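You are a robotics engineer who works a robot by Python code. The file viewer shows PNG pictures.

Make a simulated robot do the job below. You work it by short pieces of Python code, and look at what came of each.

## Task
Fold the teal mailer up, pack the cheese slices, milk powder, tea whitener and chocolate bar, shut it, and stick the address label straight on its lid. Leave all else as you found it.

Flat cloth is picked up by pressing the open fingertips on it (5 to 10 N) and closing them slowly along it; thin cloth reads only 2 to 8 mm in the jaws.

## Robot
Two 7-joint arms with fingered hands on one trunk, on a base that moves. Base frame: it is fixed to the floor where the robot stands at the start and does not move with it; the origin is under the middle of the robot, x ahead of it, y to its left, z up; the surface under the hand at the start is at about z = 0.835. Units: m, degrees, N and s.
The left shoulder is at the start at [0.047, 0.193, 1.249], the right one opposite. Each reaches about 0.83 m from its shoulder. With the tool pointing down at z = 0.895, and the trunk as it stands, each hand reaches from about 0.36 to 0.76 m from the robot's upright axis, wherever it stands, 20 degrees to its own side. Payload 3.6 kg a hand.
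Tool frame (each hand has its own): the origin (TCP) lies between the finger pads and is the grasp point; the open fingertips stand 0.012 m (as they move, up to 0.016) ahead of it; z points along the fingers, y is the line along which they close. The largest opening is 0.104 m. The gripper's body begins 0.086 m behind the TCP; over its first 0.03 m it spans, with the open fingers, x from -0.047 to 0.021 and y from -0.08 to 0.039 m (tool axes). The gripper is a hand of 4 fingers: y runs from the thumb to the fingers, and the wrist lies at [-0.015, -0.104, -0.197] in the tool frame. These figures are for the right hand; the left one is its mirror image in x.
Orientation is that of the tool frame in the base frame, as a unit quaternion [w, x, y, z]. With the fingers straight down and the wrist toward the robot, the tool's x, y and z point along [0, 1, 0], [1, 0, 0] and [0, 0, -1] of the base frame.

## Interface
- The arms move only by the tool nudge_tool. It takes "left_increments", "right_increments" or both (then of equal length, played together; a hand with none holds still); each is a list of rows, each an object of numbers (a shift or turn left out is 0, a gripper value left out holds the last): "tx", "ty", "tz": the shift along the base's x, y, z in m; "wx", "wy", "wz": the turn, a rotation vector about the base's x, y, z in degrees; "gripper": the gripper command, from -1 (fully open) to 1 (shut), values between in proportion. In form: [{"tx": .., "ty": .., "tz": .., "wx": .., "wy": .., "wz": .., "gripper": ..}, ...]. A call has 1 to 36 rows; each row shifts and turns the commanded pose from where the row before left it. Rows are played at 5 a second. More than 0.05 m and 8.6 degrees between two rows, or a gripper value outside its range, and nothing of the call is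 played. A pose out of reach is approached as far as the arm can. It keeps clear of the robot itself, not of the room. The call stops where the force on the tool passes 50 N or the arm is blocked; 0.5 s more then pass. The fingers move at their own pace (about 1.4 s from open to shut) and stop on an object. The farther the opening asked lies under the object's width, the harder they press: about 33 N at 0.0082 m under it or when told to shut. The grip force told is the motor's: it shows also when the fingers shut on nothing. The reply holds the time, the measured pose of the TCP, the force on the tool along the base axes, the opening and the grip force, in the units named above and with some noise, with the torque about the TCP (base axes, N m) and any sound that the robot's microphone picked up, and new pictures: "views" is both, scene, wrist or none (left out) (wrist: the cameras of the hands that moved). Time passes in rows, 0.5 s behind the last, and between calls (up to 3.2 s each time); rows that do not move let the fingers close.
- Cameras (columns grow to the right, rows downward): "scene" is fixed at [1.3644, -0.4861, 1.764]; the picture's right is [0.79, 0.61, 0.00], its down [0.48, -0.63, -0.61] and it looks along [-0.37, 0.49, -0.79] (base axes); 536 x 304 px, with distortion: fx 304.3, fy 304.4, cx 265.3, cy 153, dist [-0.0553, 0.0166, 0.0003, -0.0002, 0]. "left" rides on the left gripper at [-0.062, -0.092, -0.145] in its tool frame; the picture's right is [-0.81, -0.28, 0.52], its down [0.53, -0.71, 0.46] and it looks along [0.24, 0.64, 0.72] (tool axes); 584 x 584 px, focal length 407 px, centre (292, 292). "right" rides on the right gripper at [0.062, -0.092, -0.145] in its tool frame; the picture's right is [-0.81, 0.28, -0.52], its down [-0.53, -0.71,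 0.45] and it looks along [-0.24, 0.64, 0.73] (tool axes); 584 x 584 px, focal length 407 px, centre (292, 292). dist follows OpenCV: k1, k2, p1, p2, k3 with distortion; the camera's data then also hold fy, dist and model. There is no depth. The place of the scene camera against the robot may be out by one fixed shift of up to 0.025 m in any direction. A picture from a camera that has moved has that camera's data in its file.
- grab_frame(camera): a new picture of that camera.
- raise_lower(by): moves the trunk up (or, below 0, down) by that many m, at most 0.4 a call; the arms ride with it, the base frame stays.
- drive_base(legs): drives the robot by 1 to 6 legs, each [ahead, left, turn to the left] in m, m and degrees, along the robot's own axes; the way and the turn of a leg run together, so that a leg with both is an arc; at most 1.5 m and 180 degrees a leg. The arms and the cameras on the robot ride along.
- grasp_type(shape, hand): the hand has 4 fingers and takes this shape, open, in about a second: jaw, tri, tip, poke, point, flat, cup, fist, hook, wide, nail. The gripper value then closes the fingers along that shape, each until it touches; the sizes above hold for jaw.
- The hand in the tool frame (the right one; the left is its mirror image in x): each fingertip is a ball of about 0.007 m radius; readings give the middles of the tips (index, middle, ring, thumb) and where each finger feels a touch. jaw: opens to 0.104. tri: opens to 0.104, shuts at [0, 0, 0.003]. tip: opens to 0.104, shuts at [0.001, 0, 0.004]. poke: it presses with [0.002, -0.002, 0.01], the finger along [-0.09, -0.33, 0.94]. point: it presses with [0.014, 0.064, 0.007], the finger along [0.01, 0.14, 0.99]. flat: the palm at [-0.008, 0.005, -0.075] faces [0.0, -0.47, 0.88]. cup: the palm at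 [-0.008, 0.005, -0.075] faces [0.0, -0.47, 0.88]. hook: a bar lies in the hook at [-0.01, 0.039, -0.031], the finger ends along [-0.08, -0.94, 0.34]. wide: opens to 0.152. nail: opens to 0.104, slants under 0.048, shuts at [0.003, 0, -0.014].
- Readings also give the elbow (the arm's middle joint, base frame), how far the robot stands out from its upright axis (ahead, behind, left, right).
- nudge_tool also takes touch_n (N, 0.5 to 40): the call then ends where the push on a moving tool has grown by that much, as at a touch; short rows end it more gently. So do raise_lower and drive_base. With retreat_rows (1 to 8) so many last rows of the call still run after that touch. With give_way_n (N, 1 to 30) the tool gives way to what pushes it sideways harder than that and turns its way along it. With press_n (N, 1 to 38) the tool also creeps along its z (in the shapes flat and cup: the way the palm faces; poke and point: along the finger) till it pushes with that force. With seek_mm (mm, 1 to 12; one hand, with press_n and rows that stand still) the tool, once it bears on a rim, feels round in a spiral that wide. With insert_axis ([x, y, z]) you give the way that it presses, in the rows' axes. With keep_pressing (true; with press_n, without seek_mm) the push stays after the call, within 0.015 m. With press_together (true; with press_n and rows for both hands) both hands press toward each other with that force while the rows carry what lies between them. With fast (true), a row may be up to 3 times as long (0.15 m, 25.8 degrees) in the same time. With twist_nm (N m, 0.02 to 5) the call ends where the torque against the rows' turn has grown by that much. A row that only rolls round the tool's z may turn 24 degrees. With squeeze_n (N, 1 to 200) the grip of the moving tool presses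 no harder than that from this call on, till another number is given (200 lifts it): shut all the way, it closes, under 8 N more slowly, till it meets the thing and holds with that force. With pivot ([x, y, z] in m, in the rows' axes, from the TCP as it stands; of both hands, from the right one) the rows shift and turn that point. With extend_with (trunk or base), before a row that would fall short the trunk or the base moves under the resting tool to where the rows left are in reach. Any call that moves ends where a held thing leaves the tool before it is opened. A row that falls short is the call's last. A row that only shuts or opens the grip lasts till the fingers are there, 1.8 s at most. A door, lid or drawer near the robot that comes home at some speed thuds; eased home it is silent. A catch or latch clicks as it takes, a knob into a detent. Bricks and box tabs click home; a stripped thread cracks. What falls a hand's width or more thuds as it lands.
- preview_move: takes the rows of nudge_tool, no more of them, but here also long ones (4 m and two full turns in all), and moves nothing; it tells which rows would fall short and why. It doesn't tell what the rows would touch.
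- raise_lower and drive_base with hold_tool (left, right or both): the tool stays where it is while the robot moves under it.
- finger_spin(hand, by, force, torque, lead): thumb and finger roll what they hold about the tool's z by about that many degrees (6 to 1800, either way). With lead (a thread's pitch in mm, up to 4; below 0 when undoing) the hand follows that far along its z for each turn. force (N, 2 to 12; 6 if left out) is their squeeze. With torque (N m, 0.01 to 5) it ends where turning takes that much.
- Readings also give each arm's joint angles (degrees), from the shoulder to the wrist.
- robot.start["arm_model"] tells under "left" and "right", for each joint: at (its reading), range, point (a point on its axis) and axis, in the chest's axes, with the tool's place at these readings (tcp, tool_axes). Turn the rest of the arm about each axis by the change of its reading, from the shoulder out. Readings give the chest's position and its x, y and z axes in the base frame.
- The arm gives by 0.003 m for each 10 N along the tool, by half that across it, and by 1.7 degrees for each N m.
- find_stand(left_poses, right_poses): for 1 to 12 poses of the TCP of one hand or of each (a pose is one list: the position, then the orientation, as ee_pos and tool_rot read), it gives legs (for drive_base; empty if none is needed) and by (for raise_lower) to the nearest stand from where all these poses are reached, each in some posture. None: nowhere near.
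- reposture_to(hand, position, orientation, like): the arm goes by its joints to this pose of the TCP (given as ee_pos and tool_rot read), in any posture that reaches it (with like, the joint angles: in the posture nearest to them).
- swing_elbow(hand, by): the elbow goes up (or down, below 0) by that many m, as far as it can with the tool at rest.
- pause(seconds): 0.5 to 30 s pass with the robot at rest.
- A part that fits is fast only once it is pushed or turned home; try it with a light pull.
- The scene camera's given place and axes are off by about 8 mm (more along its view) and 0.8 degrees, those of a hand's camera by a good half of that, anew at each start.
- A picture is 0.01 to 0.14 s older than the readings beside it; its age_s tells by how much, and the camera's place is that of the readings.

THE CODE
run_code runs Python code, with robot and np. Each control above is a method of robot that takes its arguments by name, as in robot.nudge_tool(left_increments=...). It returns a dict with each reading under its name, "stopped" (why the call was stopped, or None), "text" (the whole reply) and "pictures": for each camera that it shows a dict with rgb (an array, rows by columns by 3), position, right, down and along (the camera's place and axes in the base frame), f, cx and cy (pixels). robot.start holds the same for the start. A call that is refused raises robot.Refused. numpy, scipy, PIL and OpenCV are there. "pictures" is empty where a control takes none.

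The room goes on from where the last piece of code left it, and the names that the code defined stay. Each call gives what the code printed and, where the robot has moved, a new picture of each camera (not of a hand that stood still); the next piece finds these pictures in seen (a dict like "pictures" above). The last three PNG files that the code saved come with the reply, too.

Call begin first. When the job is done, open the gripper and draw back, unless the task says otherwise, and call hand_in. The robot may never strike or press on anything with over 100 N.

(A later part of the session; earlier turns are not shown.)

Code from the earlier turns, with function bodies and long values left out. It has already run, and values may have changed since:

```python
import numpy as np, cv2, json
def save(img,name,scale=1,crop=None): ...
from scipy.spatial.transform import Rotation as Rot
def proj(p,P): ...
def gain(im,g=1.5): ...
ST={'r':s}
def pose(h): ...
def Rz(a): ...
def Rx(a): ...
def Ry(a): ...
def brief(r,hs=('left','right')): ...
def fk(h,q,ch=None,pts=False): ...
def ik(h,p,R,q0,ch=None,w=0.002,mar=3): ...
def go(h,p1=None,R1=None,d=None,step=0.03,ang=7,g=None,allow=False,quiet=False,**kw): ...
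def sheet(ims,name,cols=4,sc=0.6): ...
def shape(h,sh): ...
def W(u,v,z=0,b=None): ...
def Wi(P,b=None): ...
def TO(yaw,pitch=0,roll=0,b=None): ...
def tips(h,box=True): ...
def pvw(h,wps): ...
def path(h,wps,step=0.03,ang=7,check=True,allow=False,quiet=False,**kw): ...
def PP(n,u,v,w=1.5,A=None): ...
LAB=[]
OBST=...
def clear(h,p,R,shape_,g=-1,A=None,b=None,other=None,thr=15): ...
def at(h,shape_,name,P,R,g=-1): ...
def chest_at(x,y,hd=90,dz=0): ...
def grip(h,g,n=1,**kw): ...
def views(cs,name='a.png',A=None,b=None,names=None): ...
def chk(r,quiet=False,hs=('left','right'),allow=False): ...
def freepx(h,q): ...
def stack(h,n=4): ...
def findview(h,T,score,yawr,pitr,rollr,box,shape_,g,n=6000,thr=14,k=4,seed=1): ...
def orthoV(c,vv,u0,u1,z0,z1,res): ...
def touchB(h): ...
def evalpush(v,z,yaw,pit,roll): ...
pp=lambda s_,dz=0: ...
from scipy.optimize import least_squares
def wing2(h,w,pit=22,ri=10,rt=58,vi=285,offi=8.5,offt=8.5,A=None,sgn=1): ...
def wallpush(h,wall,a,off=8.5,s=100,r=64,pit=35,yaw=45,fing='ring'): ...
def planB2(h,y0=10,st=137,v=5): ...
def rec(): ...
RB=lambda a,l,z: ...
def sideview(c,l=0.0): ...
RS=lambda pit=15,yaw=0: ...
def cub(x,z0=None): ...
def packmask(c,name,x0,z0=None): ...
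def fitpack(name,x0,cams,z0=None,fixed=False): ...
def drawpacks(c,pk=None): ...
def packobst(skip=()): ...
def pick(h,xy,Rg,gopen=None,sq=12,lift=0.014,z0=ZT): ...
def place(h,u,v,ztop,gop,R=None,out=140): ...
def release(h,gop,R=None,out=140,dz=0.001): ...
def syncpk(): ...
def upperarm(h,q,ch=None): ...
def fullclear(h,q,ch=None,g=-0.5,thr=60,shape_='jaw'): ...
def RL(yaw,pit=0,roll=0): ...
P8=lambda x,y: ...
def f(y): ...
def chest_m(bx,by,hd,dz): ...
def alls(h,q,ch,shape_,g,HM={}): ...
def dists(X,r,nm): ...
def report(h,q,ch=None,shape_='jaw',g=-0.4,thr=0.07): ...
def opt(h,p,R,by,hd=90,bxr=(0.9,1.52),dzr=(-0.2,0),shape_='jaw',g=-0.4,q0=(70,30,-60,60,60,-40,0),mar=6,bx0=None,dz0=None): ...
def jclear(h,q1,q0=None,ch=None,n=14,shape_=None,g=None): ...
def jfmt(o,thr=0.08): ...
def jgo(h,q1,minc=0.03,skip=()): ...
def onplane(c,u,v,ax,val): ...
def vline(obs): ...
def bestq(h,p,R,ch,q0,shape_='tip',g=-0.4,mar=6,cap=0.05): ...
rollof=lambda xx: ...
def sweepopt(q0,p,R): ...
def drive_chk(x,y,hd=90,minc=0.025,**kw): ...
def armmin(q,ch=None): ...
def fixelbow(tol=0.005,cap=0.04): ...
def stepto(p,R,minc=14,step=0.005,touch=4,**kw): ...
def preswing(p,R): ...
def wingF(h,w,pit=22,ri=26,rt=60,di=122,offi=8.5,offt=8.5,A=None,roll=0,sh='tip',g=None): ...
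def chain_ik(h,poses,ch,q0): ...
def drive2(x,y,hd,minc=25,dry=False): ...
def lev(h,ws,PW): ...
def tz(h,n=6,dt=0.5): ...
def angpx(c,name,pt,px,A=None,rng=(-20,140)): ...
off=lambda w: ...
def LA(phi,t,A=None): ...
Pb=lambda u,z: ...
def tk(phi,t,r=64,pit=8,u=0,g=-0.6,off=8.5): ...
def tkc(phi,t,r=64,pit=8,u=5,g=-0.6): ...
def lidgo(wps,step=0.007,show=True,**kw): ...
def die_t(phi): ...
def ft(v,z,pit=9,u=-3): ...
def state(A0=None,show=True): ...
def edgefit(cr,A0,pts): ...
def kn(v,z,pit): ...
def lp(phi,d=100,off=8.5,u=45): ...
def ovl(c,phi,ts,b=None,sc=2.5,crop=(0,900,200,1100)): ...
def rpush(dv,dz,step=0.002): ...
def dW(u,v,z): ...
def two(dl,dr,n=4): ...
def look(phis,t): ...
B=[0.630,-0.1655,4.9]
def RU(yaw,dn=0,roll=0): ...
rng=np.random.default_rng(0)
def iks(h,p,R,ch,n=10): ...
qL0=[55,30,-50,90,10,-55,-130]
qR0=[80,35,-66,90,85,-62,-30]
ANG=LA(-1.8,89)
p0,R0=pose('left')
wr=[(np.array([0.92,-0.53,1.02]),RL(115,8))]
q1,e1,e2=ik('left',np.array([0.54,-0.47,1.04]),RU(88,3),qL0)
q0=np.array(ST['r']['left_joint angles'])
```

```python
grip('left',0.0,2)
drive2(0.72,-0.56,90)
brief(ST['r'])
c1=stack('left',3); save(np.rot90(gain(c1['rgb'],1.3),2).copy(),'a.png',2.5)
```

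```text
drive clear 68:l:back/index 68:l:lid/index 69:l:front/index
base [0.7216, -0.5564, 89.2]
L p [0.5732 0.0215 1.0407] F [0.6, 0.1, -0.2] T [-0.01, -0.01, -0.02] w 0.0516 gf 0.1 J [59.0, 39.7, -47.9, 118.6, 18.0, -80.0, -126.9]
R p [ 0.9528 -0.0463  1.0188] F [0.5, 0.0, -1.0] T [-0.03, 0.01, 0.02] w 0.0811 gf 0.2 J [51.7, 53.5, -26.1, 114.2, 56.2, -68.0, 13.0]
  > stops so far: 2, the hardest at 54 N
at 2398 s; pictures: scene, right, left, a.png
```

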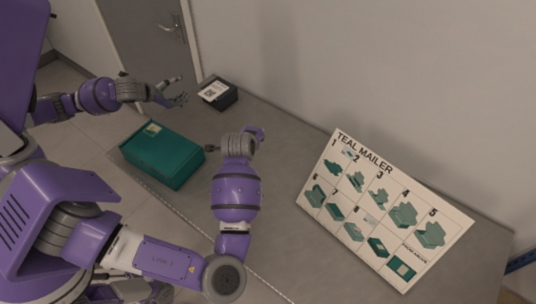

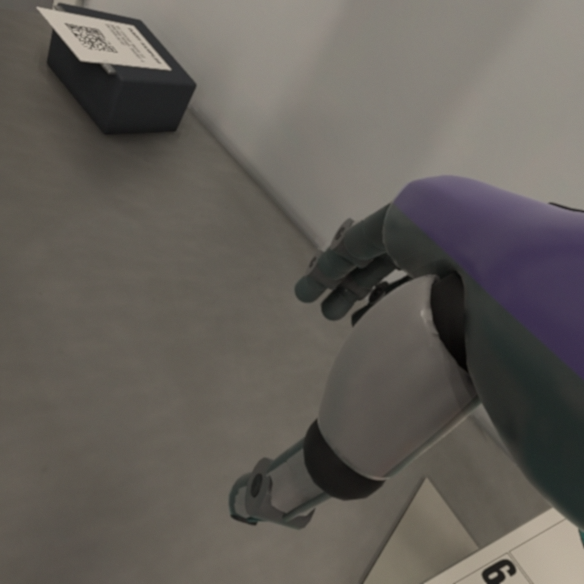

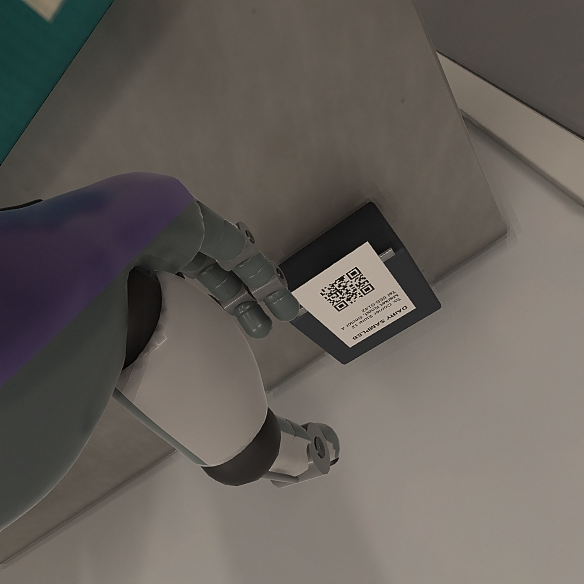

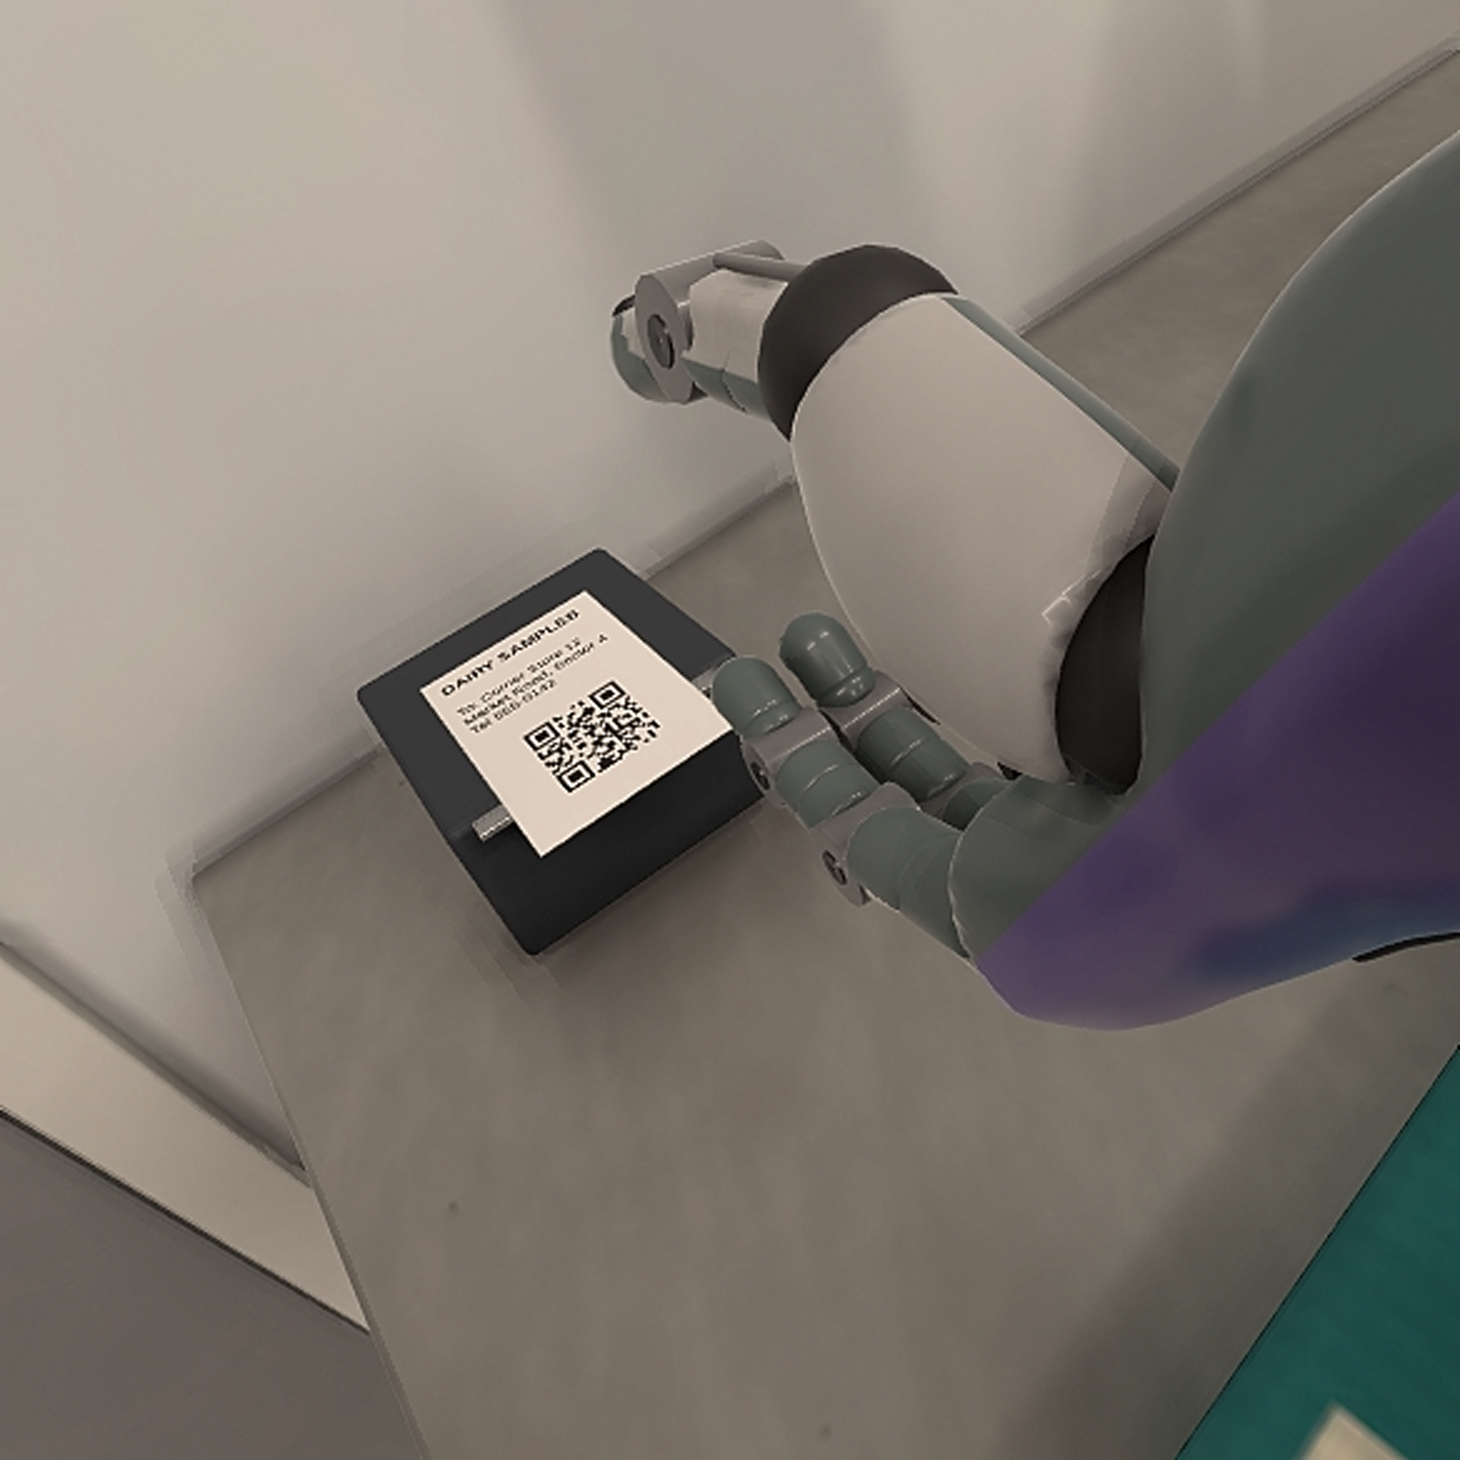

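```python
def quadfit(c,P,win=5,polar=1,n=40,mask=None,t0=0.06):
    "refine the 4 edges of a bright quad near world corners P; returns edge points per side"
    g=cv2.GaussianBlur(c['rgb'].astype(np.float32)[...,0],(0,0),0.6); uv=proj(c,np.array(P)); ctr=uv.mean(0); E=[]
    from scipy.ndimage import map_coordinates as mc
    for i in range(4):
        a,b=uv[i],uv[(i+1)%4]; d=(b-a)/np.linalg.norm(b-a); nn=np.array([d[1],-d[0]]); nn*=np.sign(nn@((a+b)/2-ctr)); pts=[]
        for t in np.linspace(t0,1-t0,n):
            p=a+(b-a)*t; s=np.arange(-win,win+.01,0.25); X=p+s[:,None]*nn
            if X.min()<1 or X.max()>582: continue
            v=mc(g,[X[:,1],X[:,0]],order=1); dv=-polar*np.gradient(v); dv=np.convolve(dv,np.ones(3)/3,'same'); k=int(np.argmax(dv))
            if 2<k<len(s)-3 and dv[k]>2.0:
                w=np.clip(dv[max(k-4,0):k+5],0,None); pts.append(p+nn*(w@s[max(k-4,0):k+5])/w.sum())
        pts=np.array(pts)
        if len(pts)>=6:
            best=None
            for _ in range(60):
                i1,i2=rng.choice(len(pts),2,replace=False); dd=pts[i2]-pts[i1]; dd/=np.linalg.norm(dd)+1e-9
                if abs(dd@d)<0.97: continue
                ok=np.abs((pts-pts[i1])@[dd[1],-dd[0]])<0.5
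                if best is None or ok.sum()>best.sum(): best=ok
            pts=pts[best] if best is not None else pts[:0]
        E.append(pts)
    return E
def corners(E):
    L=[]
    for p in E:
        m=p.mean(0); d=np.linalg.svd(p-m)[2][0]; n_=np.array([d[1],-d[0]]); L.append(np.r_[n_,-n_@m])
    X=[np.cross(L[i-1],L[i]) for i in range(4)]; return np.array([x[:2]/x[2] for x in X])
LV=[c1]
for p,dn in (((0.563,0.06,0.985),2),((0.563,0.075,0.935),1)):
    w=[(np.array(p),RU(88,dn))]; print(clear('left',*w[0],'jaw',0,thr=40)[:3]); path('left',w,step=0.02,ang=3,quiet=True); robot.pause(seconds=0.5); chk(robot.pause(seconds=0.5),True); LV.append(stack('left',3))
ims=[]
for c in LV:
    E=quadfit(c,LAB,win=9); print([len(e) for e in E]); im=gain(c['rgb'],1.3).copy()
    for e in E:
        for p in e: cv2.circle(im,tuple(np.round(p).astype(int)),0,(255,0,0))
    for p in proj(c,np.array(LAB)): cv2.circle(im,tuple(np.round(p).astype(int)),2,(0,255,0))
    ims.append(np.rot90(im,2)[:400,:400])
sheet(ims,'a.png',3,1.45)
```

```text
[]
[(30, 'label', 'index_tip'), (30, 'label', 'middle_tip'), (35, 'label', 'index')]
[40, 38, 40, 40]
[38, 36, 32, 3]
[38, 40, 39, 25]
at 2403 s; pictures: scene, left, a.png
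```

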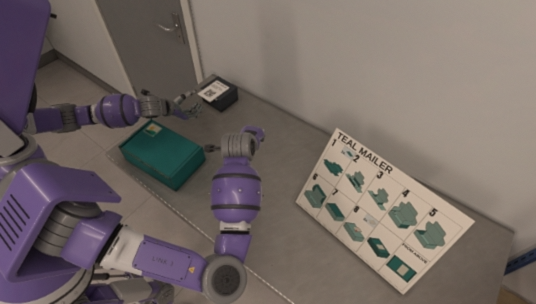

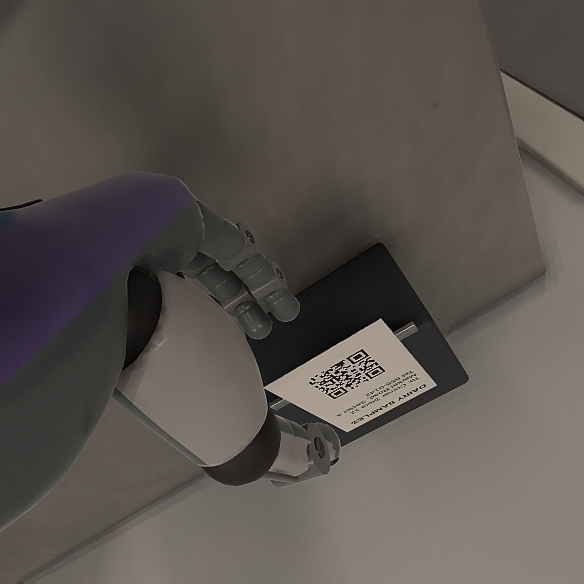

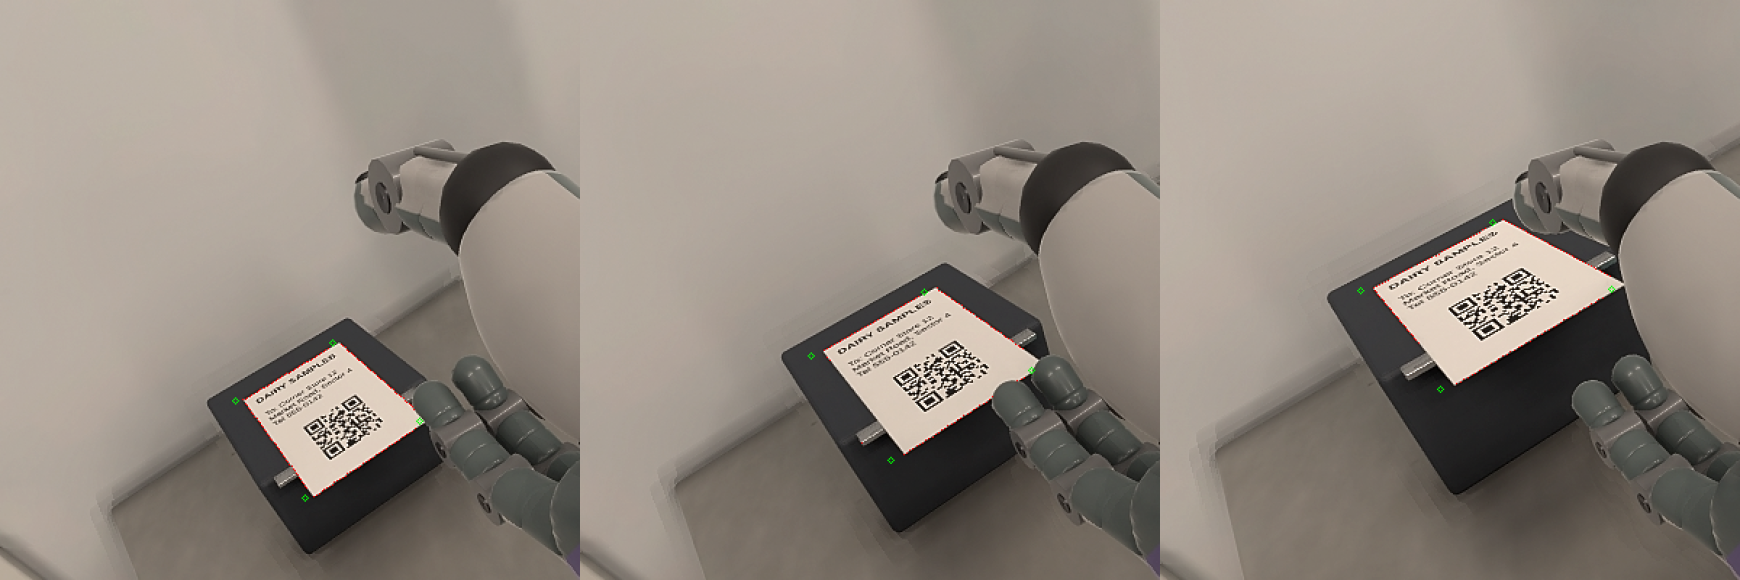

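```python
def labc(x):
    R=Rz(x[3])@Rx(x[6] if len(x)>6 else 0)@Ry(x[7] if len(x)>7 else 0)
    return np.array([[-1,1,0],[1,1,0],[1,-1,0],[-1,-1,0]])*[x[4]/2000,x[5]/2000,0]@R.T+np.array(x[:3])/1000
def edgeres(c,E,P):
    uv=proj(c,P); r=[]
    for i,e in enumerate(E):
        if len(e)<6: continue
        a,b=uv[i],uv[(i+1)%4]; d=(b-a)/np.linalg.norm(b-a); r.append((e-a)@[d[1],-d[0]])
    return np.concatenate(r)
x0=np.array([571,176,911.5,-2,76,114.5])
for it in range(2):
    EE=[quadfit(c,labc(x0),win=6 if it==0 else 3) for c in LV]
    o=least_squares(lambda x:np.concatenate([edgeres(c,E,labc(x)) for c,E in zip(LV,EE)]),x0,loss='soft_l1',f_scale=0.4); x0=o.x; print(np.round(x0,1),np.sqrt(np.mean(o.fun**2)))
for c,E in zip(LV,EE):
    o=least_squares(lambda y:edgeres(c,E,labc(np.r_[y[:4],76.2,114.3,y[4:]])),np.r_[x0[:4],0,0],loss='soft_l1',f_scale=0.4); print('pnp',np.round(o.x,1),np.sqrt(np.mean(o.fun**2)).round(2))
print(labc(x0))
c=LV[-1]; im=cv2.resize(gain(c['rgb'],1.8),None,fx=4,fy=4,interpolation=cv2.INTER_CUBIC)
for P in tips('left',False):
    uv=(proj(c,P[None])[0]+.5)*4-.5; rr=0.007*406.8/np.linalg.norm(P-c['position'])*4 if 'position' in c else 60
    cv2.circle(im,tuple(np.round(uv).astype(int)),int(rr),(255,255,0),1)
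save(im[900:2000,700:1600],'a.png',1); print(c.keys())
```

```text
[569.1 172.4 912.5  -2.3  76.2 114.2] 0.976686646082951
[569.2 172.5 912.4  -2.3  76.3 114.1] 0.9462827548417067
pnp [ 5.683e+02  1.728e+02  9.119e+02 -2.200e+00 -0.000e+00 -1.000e-01] 0.09
pnp [ 5.706e+02  1.730e+02  9.127e+02 -2.300e+00 -1.000e-01 -1.000e-01] 0.08
pnp [ 5.691e+02  1.723e+02  9.124e+02 -2.300e+00 -1.000e-01 -1.000e-01] 0.1
[[0.53329668 0.23098346 0.91244154]
 [0.60956237 0.22797745 0.91244154]
 [0.60506672 0.11391809 0.91244154]
 [0.52880103 0.11692411 0.91244154]]
dict_keys(['position', 'right', 'down', 'along', 'f', 'cx', 'cy', 'age_s', 'rgb', 'tool', 'hand', 'state'])
at 2403 s; pictures: a.png
```

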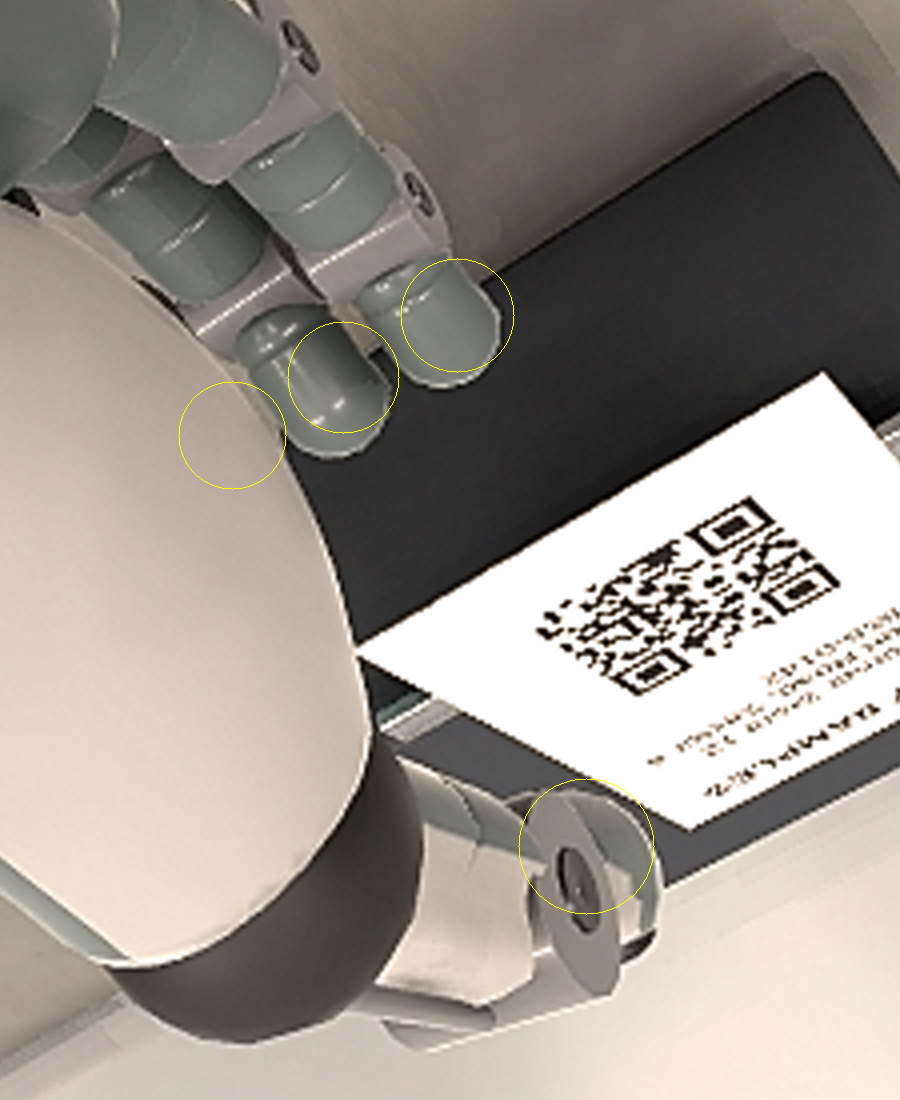

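```python
LX=np.array([569.1,172.4,912.4,-2.3,76.2,114.3]); LAB=list(labc(LX))
fe=(LAB[2]+LAB[3])/2; fw=Rz(-2.3)@[0,1,0]
Rg=RU(87.7,3); Pg=fe+fw*0.009
grip('left',0.3,2)
w=[(Pg-fw*0.035,Rg)]; print([a for a in clear('left',Pg,Rg,'jaw',0.3,thr=40) if a[1]!='label'][:4])
path('left',w,step=0.01,ang=3,quiet=True)
r=path('left',[(Pg,Rg)],step=0.005,ang=3,quiet=True,touch_n=2,allow=True); print(r.get('stopped'))
r=chk(robot.pause(seconds=0.8),True); brief(r,('left',)); print(np.round(tips('left',False),4),Pg)
c=stack('left',3); save(np.rot90(gain(c['rgb'],1.4),2)[:420,:450].copy(),'a.png',3)
E=quadfit(c,labc(LX),win=5); print([len(e) for e in E])
o=least_squares(lambda y:edgeres(c,E,labc(np.r_[y[:4],76.2,114.3])),LX[:4],loss='soft_l1',f_scale=0.4); print(np.round(o.x,1))
```

```text
[(11, 'disp', 'index_tip'), (11, 'disp', 'middle_tip'), (15, 'disp', 'index'), (16, 'disp', 'middle')]
None
L p [0.5667 0.1231 0.9125] F [-0.7, -0.2, 0.6] T [0.02, 0.03, -0.01] w 0.0372 gf 0.3 J [60.5, 28.1, -53.9, 79.8, 12.0, -51.4, -130.1]
  > left_mean force: [0.11, 0.06, -0.09]
  > right_mean force: [-0.16, -0.09, 0.08]
  > stops so far: 2, the hardest at 54 N
[[0.5606 0.1252 0.8879]
 [0.5779 0.1259 0.8869]
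 [0.5935 0.1211 0.8873]
 [0.5668 0.1281 0.9389]] [0.56716765 0.12428879 0.9124    ]
[40, 5, 29, 40]
[570.3 173.1 913.3  -2.1]
at 2408 s; pictures: scene, left, a.png
```

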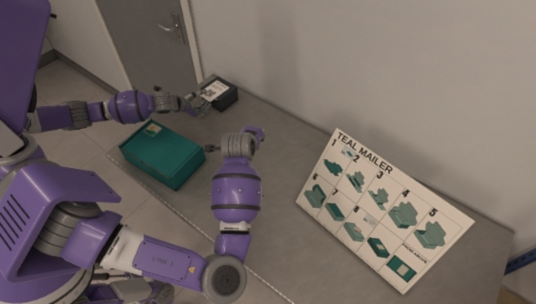

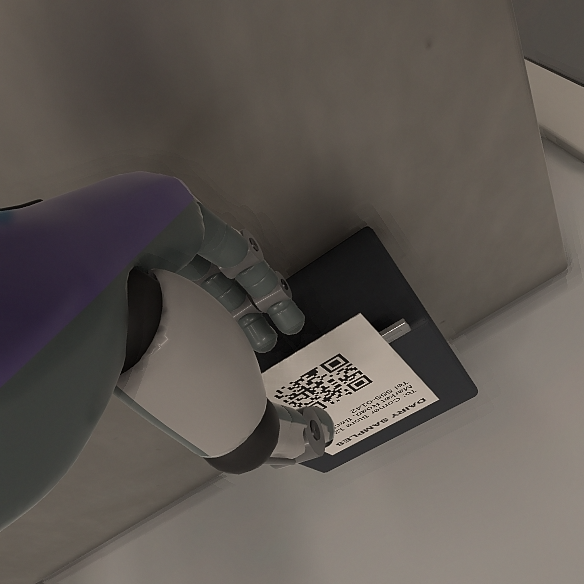

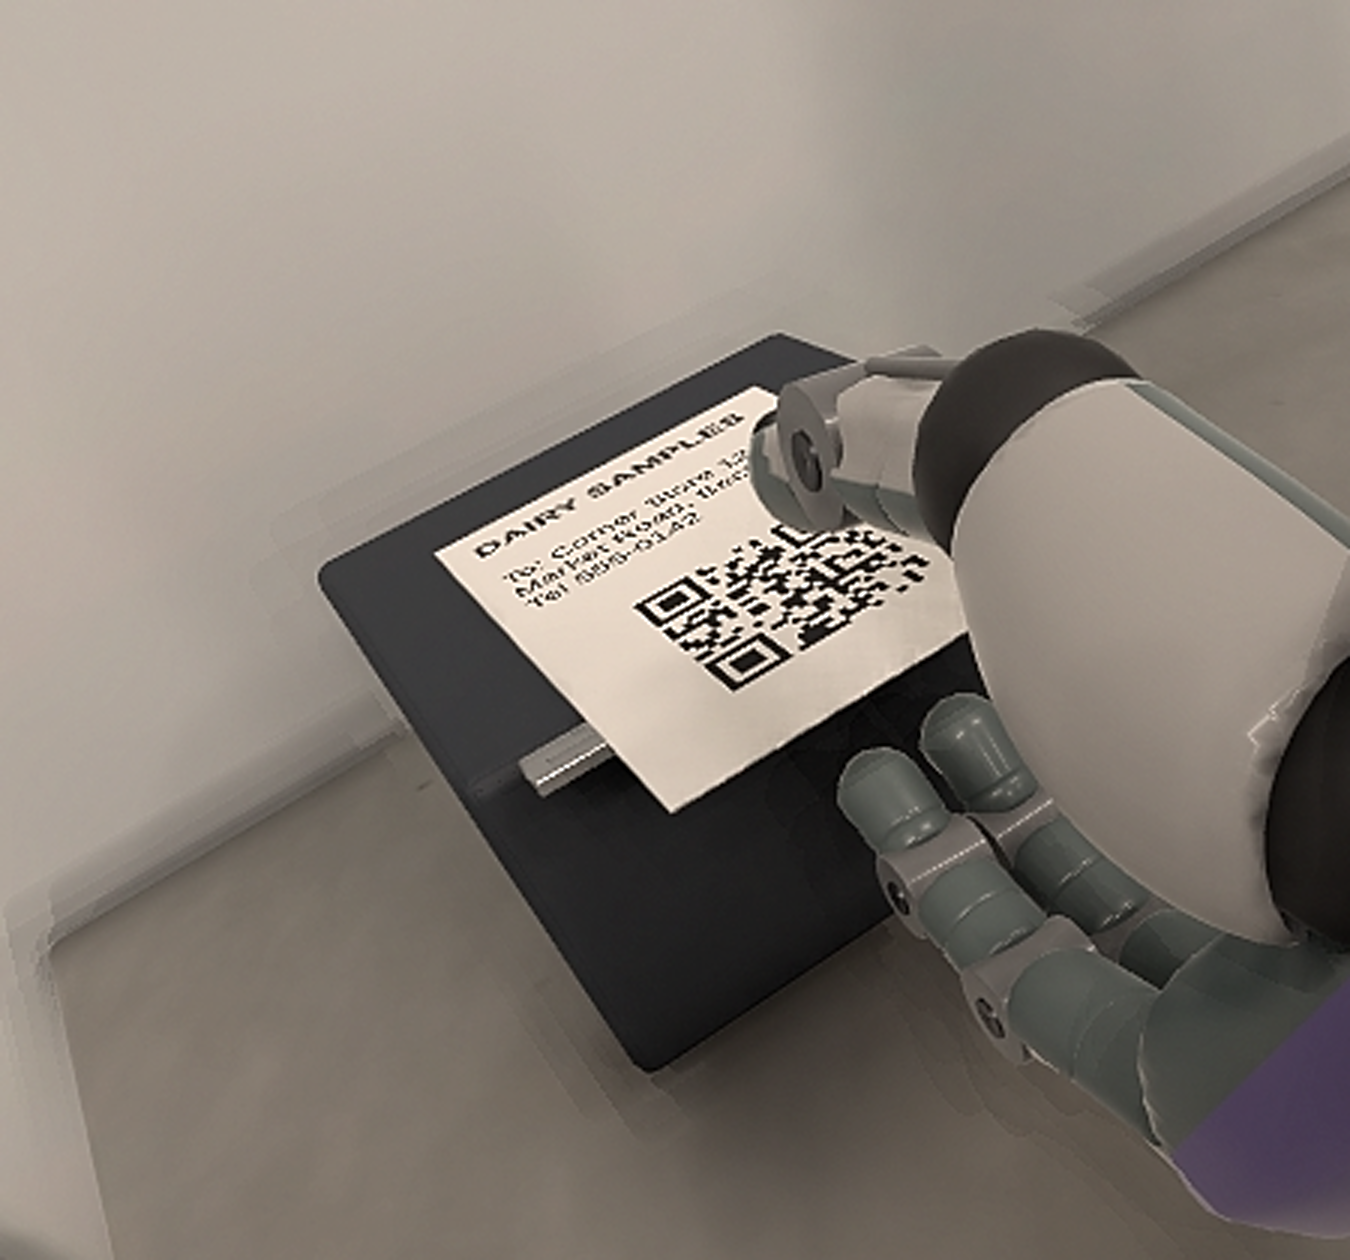

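```python
go('left',d=fw*0.002+[0.0005,0,0],quiet=True)
ims=[]
for g in (0.65,0.85,1.0):
    r=grip('left',g,3,squeeze_n=8); r=chk(robot.pause(seconds=0.8),True)
    print(g,r['left_grip_width'],r['left_finger_force'],r['left_mean force'],np.round(tips('left',False),4).tolist(),r.get('left_touch'))
    c=stack('left',2); ims.append(np.rot90(gain(c['rgb'],1.4),2)[60:400,80:400].copy())
sheet(ims,'a.png',3,1.8)
```

```text
0.65 0.0165 0.0 [0.08, 0.39, 0.09] [[0.5617, 0.1278, 0.8954], [0.5777, 0.1273, 0.8955], [0.5936, 0.1215, 0.8951], [0.5669, 0.1277, 0.9269]] None
0.85 0.0088 0.0 [0.01, 0.13, 0.14] [[0.5601, 0.1274, 0.8998], [0.5779, 0.1271, 0.8994], [0.5932, 0.1236, 0.9], [0.5675, 0.1264, 0.9223]] None
1.0 0.0004 8.3 [-0.21, -0.17, 0.31] [[0.5613, 0.1263, 0.9046], [0.5778, 0.1267, 0.9064], [0.5947, 0.1219, 0.9062], [0.5664, 0.1263, 0.9172]] [[-0.0062, 0.001, 0.0027], [0.0115, 0.0, 0.0027], [0.0274, -0.0008, -0.0005], [0.0, -0.0006, 0.0028]]
at 2416 s; pictures: scene, left, a.png
```

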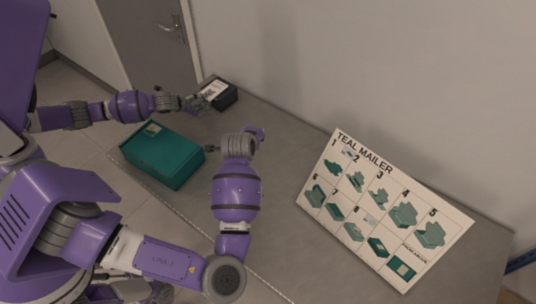

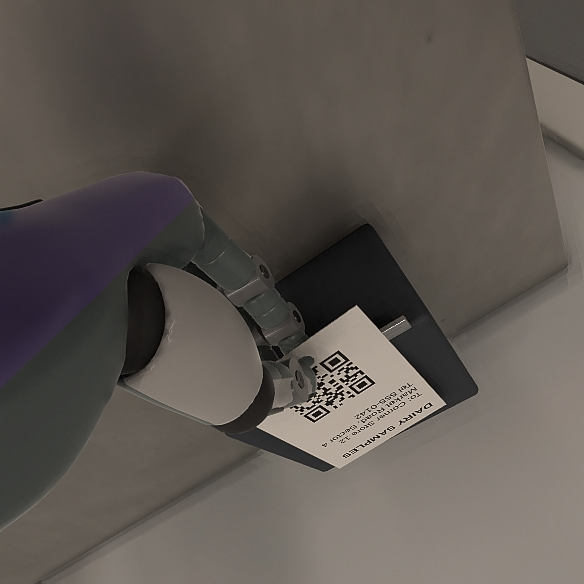

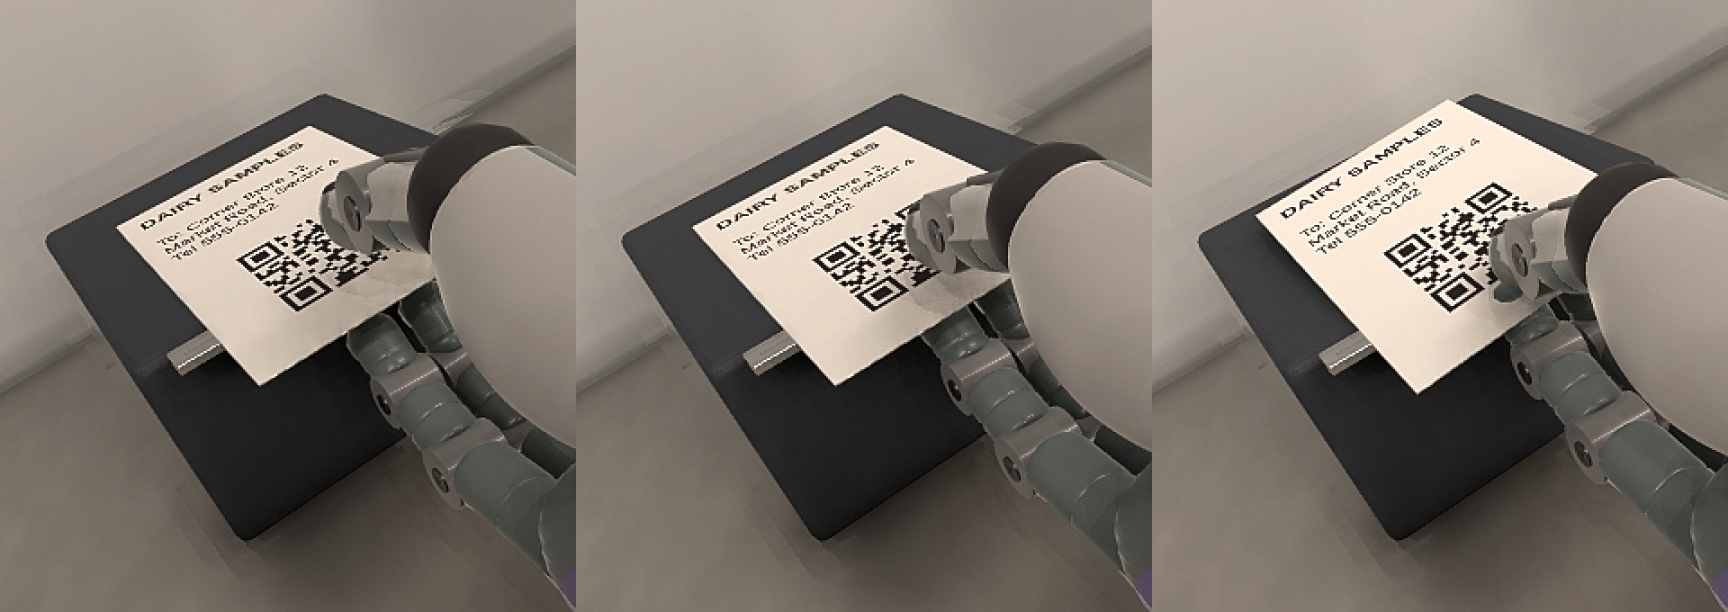

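```python
r=go('left',d=-fw*0.012+[0,0,0.008],step=0.003,quiet=True,touch_n=3,allow=True); print(r.get('stopped'))
r=go('left',d=-fw*0.03+[0,0,0.035],step=0.008,quiet=True); r=chk(robot.pause(seconds=0.8),True)
print(r['left_grip_width'],r['left_finger_force'],r['left_mean force'])
c=stack('left',3); save(gain(c['rgb'],1.3),'a.png',3,(180,240,520,540)) if False else save(gain(c['rgb'],1.3)[240:540,180:520].copy(),'a.png',3)
```

```text
None
0.0004 8.0 [0.04, 0.08, -0.02]
at 2420 s; pictures: scene, left, a.png
```

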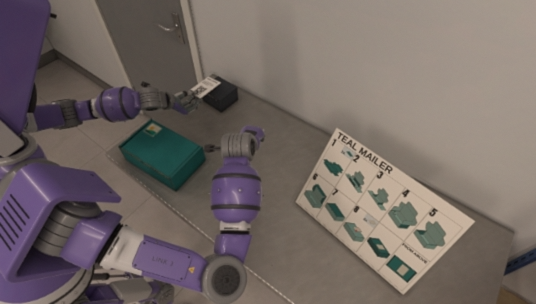

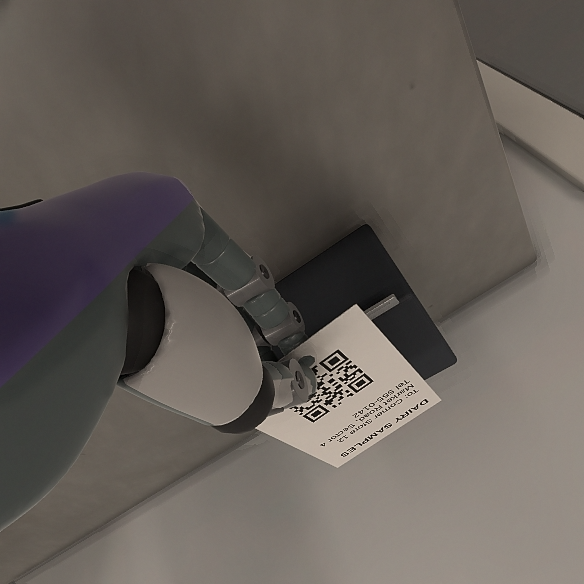

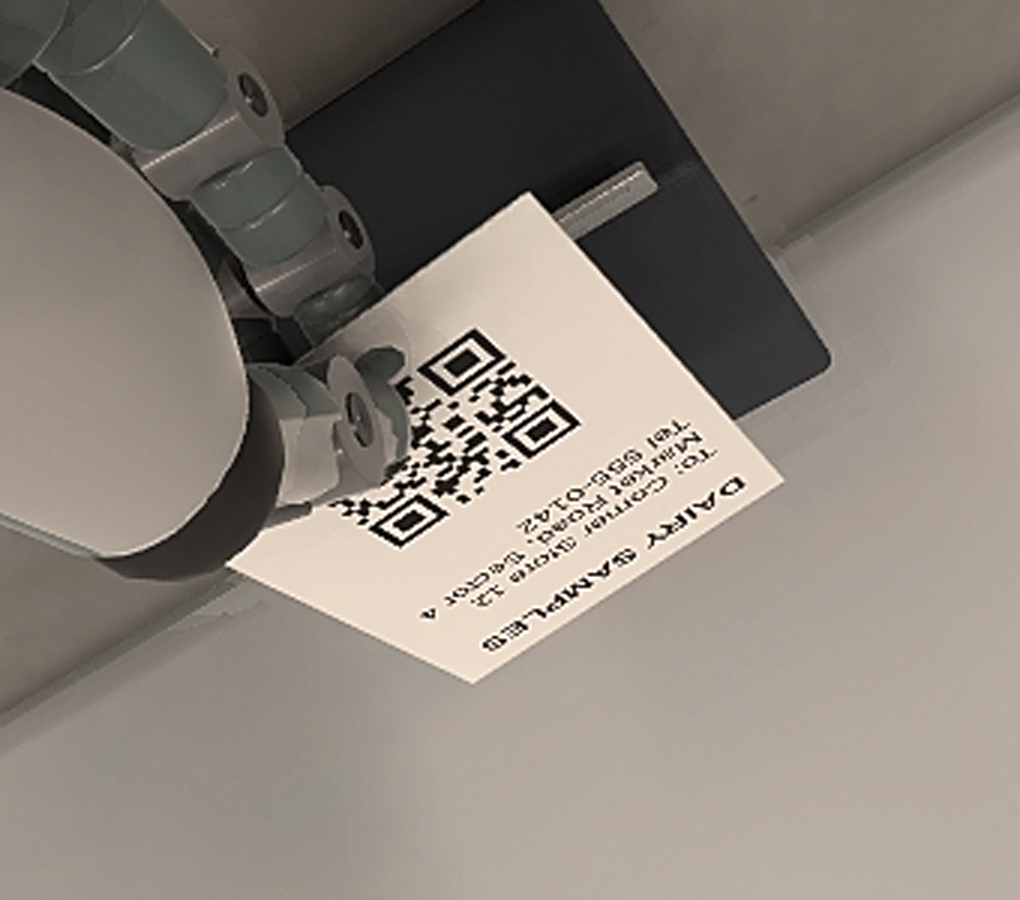

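```python
LC=np.array([[-1,1,0],[1,1,0],[1,-1,0],[-1,-1,0]])*[0.0381,0.05715,0]
def labfit(c,p0,R0,wins=(6,3),show=False):
    x=np.zeros(6); P=lambda x:LC@(Rot.from_rotvec(np.radians(x[3:])).as_matrix()@R0).T+p0+x[:3]/1000
    for wn in wins:
        E=quadfit(c,P(x),win=wn)
        o=least_squares(lambda y:np.r_[edgeres(c,E,P(y)),y*0.002],x,loss='soft_l1',f_scale=0.4); x=o.x
    print('edges',[len(e) for e in E],'rms',np.sqrt(np.mean(o.fun**2)).round(2))
    return p0+x[:3]/1000,Rot.from_rotvec(np.radians(x[3:])).as_matrix()@R0,E
p,R=pose('left')
px=np.array([[440.7,400],[337.3,467.3],[355.7,303.7]])
R0=Rz(-2.3)@Rx(6); p0=p+R0@[0,0.05,0]
f=lambda x:np.r_[(proj(c,LC[[0,1,3]]@(Rot.from_rotvec(np.radians(x[3:])).as_matrix()@R0).T+p0+x[:3]/1000)-px).ravel(),x*0.02]
o=least_squares(f,np.zeros(6)); print(np.round(o.x,1),np.round(o.fun[:6],1))
pl,Rl_,E=labfit(c,p0+o.x[:3]/1000,Rot.from_rotvec(np.radians(o.x[3:])).as_matrix()@R0,(4,2.5))
LT=(R.T@(pl-p),R.T@Rl_); print(np.round(LT[0]*1000,1)); print(np.round(LT[1],3)); print(np.round((LC@LT[1].T+LT[0])*1000,1))
print('world euler',Rot.from_matrix(Rl_).as_euler('ZXY',degrees=True))
```

```text
[ 2.4  1.2 -1.8 -3.3 -5.5 -0.1] [ 0. -0. -0. -0. -0. -0.]
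edges [40, 27, 23, 40] rms 0.11
[ 1.9 -7.  48.7]
[[ 0.995 -0.008 -0.099]
 [-0.099 -0.095 -0.99 ]
 [-0.002  0.995 -0.096]]
[[-36.5  -8.7 105.7]
 [ 39.4 -16.2 105.5]
 [ 40.2  -5.3  -8.2]
 [-35.6   2.2  -8.1]]
world euler [-1.83946816  2.55545517 -5.593933  ]
at 2420 s; pictures: none, as the robot has not moved
```

```python
path('left',[(np.array([0.58,0.04,1.03]),RU(90,6))],step=0.02,ang=3,quiet=True)
shape('right','point')
VC=2.5
def lid_z(v): return PP('lid',0,164+(84.4-v),-1.5,ANG)[2]
print(lid_z(60),lid_z(-55),PP('lid',0,164,0),PP('lid',0,324,0))
def labpose(inc,dz=0,u=0,dv=0,yaw=0,roll=0):
    "tool pose with the label's far edge on the lid (dz above), inclined by inc"
    Rw=Rz(B[2]+yaw)@Rx(-inc)@Ry(roll); far=W(u,VC+57.15+dv,lid_z(60)+dz); pc=far-Rw@[0,0.05715,0]
    R=Rw@LT[1].T; return pc-R@LT[0],R
for inc in (12,14,16,18):
    p,R=labpose(inc); print(inc,np.round(Wi(p),1),clear('left',p,R,'jaw',1,thr=25)[:3],clear('left',p,R,'jaw',0.8,thr=25)[:2])
pL,RL_=labpose(16)
for yw,pt in ((150,10),(140,10),(150,0),(160,10)):
    pr,Rr=at('right','point','index',W(0,VC+52,lid_z(55)+9),TO(yw,pt))
    ch=chest_at(0.72,-0.78,92); o=chain_ik('right',[(pr,Rr)],ch,qR0)[0]
    print(yw,pt,np.round(o[0]),round(o[1]),round(o[3]),[a for a in clear('right',pr,Rr,'point',-1,other=(pL,RL_,'jaw',0.8),thr=60) if a[1] in('other','lid')][:6])
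print(chain_ik('left',[(pL,RL_)],chest_at(0.72,-0.78,92),qL0))
```

```text
86.18184038866625 82.56960309468147 [ 0.         84.33209234 85.44900307] [  0.         -75.58895732  80.42328162]
12 [ -2.5 -44.8 106.2] [(-9, 'front', 'ring'), (-6, 'tuck', 'middle'), (-6, 'lid', 'middle')] [(-9, 'front', 'ring'), (-7, 'lid', 'ring')]
14 [ -2.5 -44.  109.9] [(-6, 'front', 'ring'), (-4, 'front', 'index'), (-2, 'tuck', 'middle')] [(-8, 'front', 'ring'), (-4, 'front', 'index')]
16 [ -2.5 -43.1 113.5] [(-1, 'front', 'ring'), (-1, 'front', 'index'), (0, 'front', 'middle')] [(-3, 'front', 'ring'), (-2, 'front', 'index')]
18 [ -2.5 -42.1 117.1] [(3, 'front', 'index'), (3, 'front', 'middle'), (4, 'front', 'ring')] [(2, 'front', 'ring'), (2, 'front', 'index')]
150 10 [ 85.   7. -59.  34.  91. -52. -55.] 0 30 [(4, 'lid', 'index_tip'), (8, 'lid', 'index'), (17, 'lid', 'thumb'), (25, 'lid', 'thumb_tip'), (29, 'lid', 'middle'), (33, 'lid', 'ring')]
140 10 [ 82.  14. -65.  53.  79. -44. -27.] 0 37 [(4, 'lid', 'index_tip'), (8, 'lid', 'index'), (17, 'lid', 'thumb'), (26, 'lid', 'thumb_tip'), (29, 'lid', 'middle'), (33, 'lid', 'ring')]
150 0 [ 92.  -2. -63.  20.  88. -58. -53.] 0 18 [(4, 'lid', 'index_tip'), (8, 'lid', 'index'), (26, 'lid', 'thumb'), (31, 'lid', 'thumb_tip'), (35, 'lid', 'middle'), (40, 'lid', 'ring')]
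160 10 [ 91.  -2. -53.  11.  97. -60. -79.] 13 9 [(4, 'lid', 'index_tip'), (8, 'lid', 'index'), (16, 'lid', 'thumb'), (25, 'lid', 'thumb_tip'), (29, 'lid', 'middle'), (32, 'lid', 'ring')]
[(array([  62.46654615,   17.79678081,  -54.12157073,   98.10676984,
         17.07433537,  -94.7335746 , -128.32892906]), np.float64(0.0037431766383384645), np.float64(0.0006684100588670656), np.float64(20.266425404112738))]
at 2423 s; pictures: scene, right, left
```

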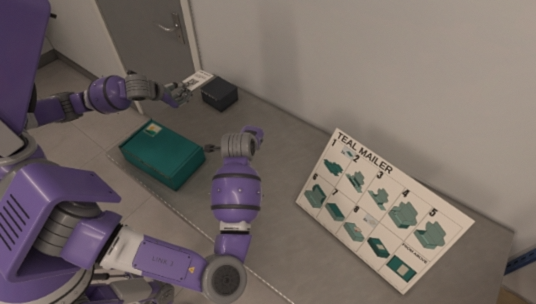

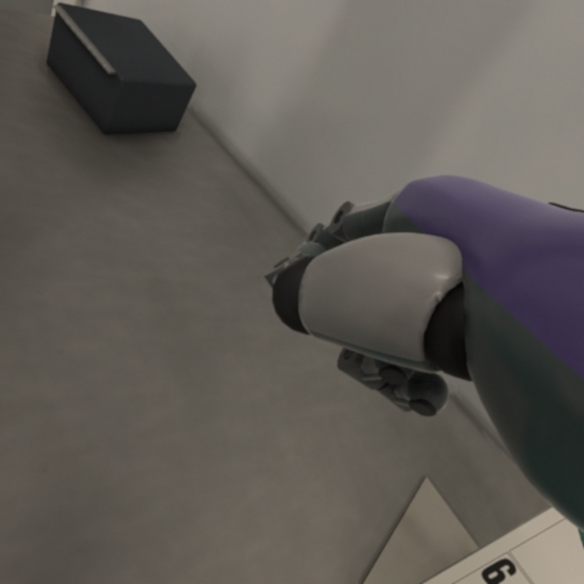

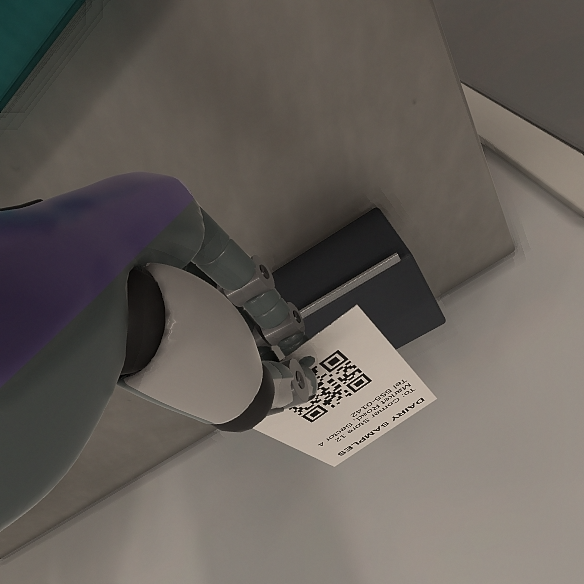

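```python
OBST.pop('label',None)
drive2(0.715,-0.765,92)
p,R=labpose(20,dz=40); print(pvw('left',[(p,R)]),clear('left',p,R,'jaw',1,thr=50)[:2])
path('left',[(p,R)],step=0.015,ang=3,quiet=True)
pr,Rr=at('right','point','index',W(130,30,170),TO(142,5)); print(pvw('right',[(pr,Rr)]))
path('right',[(pr,Rr)],step=0.02,ang=4,quiet=True)
r=chk(robot.pause(seconds=0.8),True); brief(r)
cl=stack('left',3); cr=stack('right',3)
views([cl,cr],names=['lid','front','sL','sR','back'])
```

```text
drive clear 66:l:lid/index 67:l:back/ring
base [0.7197, -0.7743, 91.7]
every row is in reach [(46, 'front', 'middle'), (47, 'front', 'ring')]
every row is in reach
L p [ 0.6323 -0.2046  0.9956] F [0.4, 0.0, 0.5] T [0.0, 0.0, 0.02] w 0.0 gf 7.5 J [70.2, 18.1, -54.9, 100.3, 26.8, -102.6, -126.3]
R p [ 0.818  -0.1455  1.0012] F [-0.2, 0.1, 0.1] T [-0.02, 0.01, -0.01] w 0.0958 gf 0.1 J [76.7, 26.6, -38.9, 69.2, 71.3, -71.8, -32.7]
  > left_mean force: [-0.39, -0.12, -0.19]
  > left_touch: [[-0.0061, 0.0017, 0.0033], [0.0096, -0.0002, 0.0028], [0.0261, -0.0034, -0.0016], [0.0012, -0.0004, 0.0024]]
  > right_mean force: [0.17, -0.2, 0.16]
  > stops so far: 2, the hardest at 54 N
at 2432 s; pictures: scene, right, left, a.png
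```

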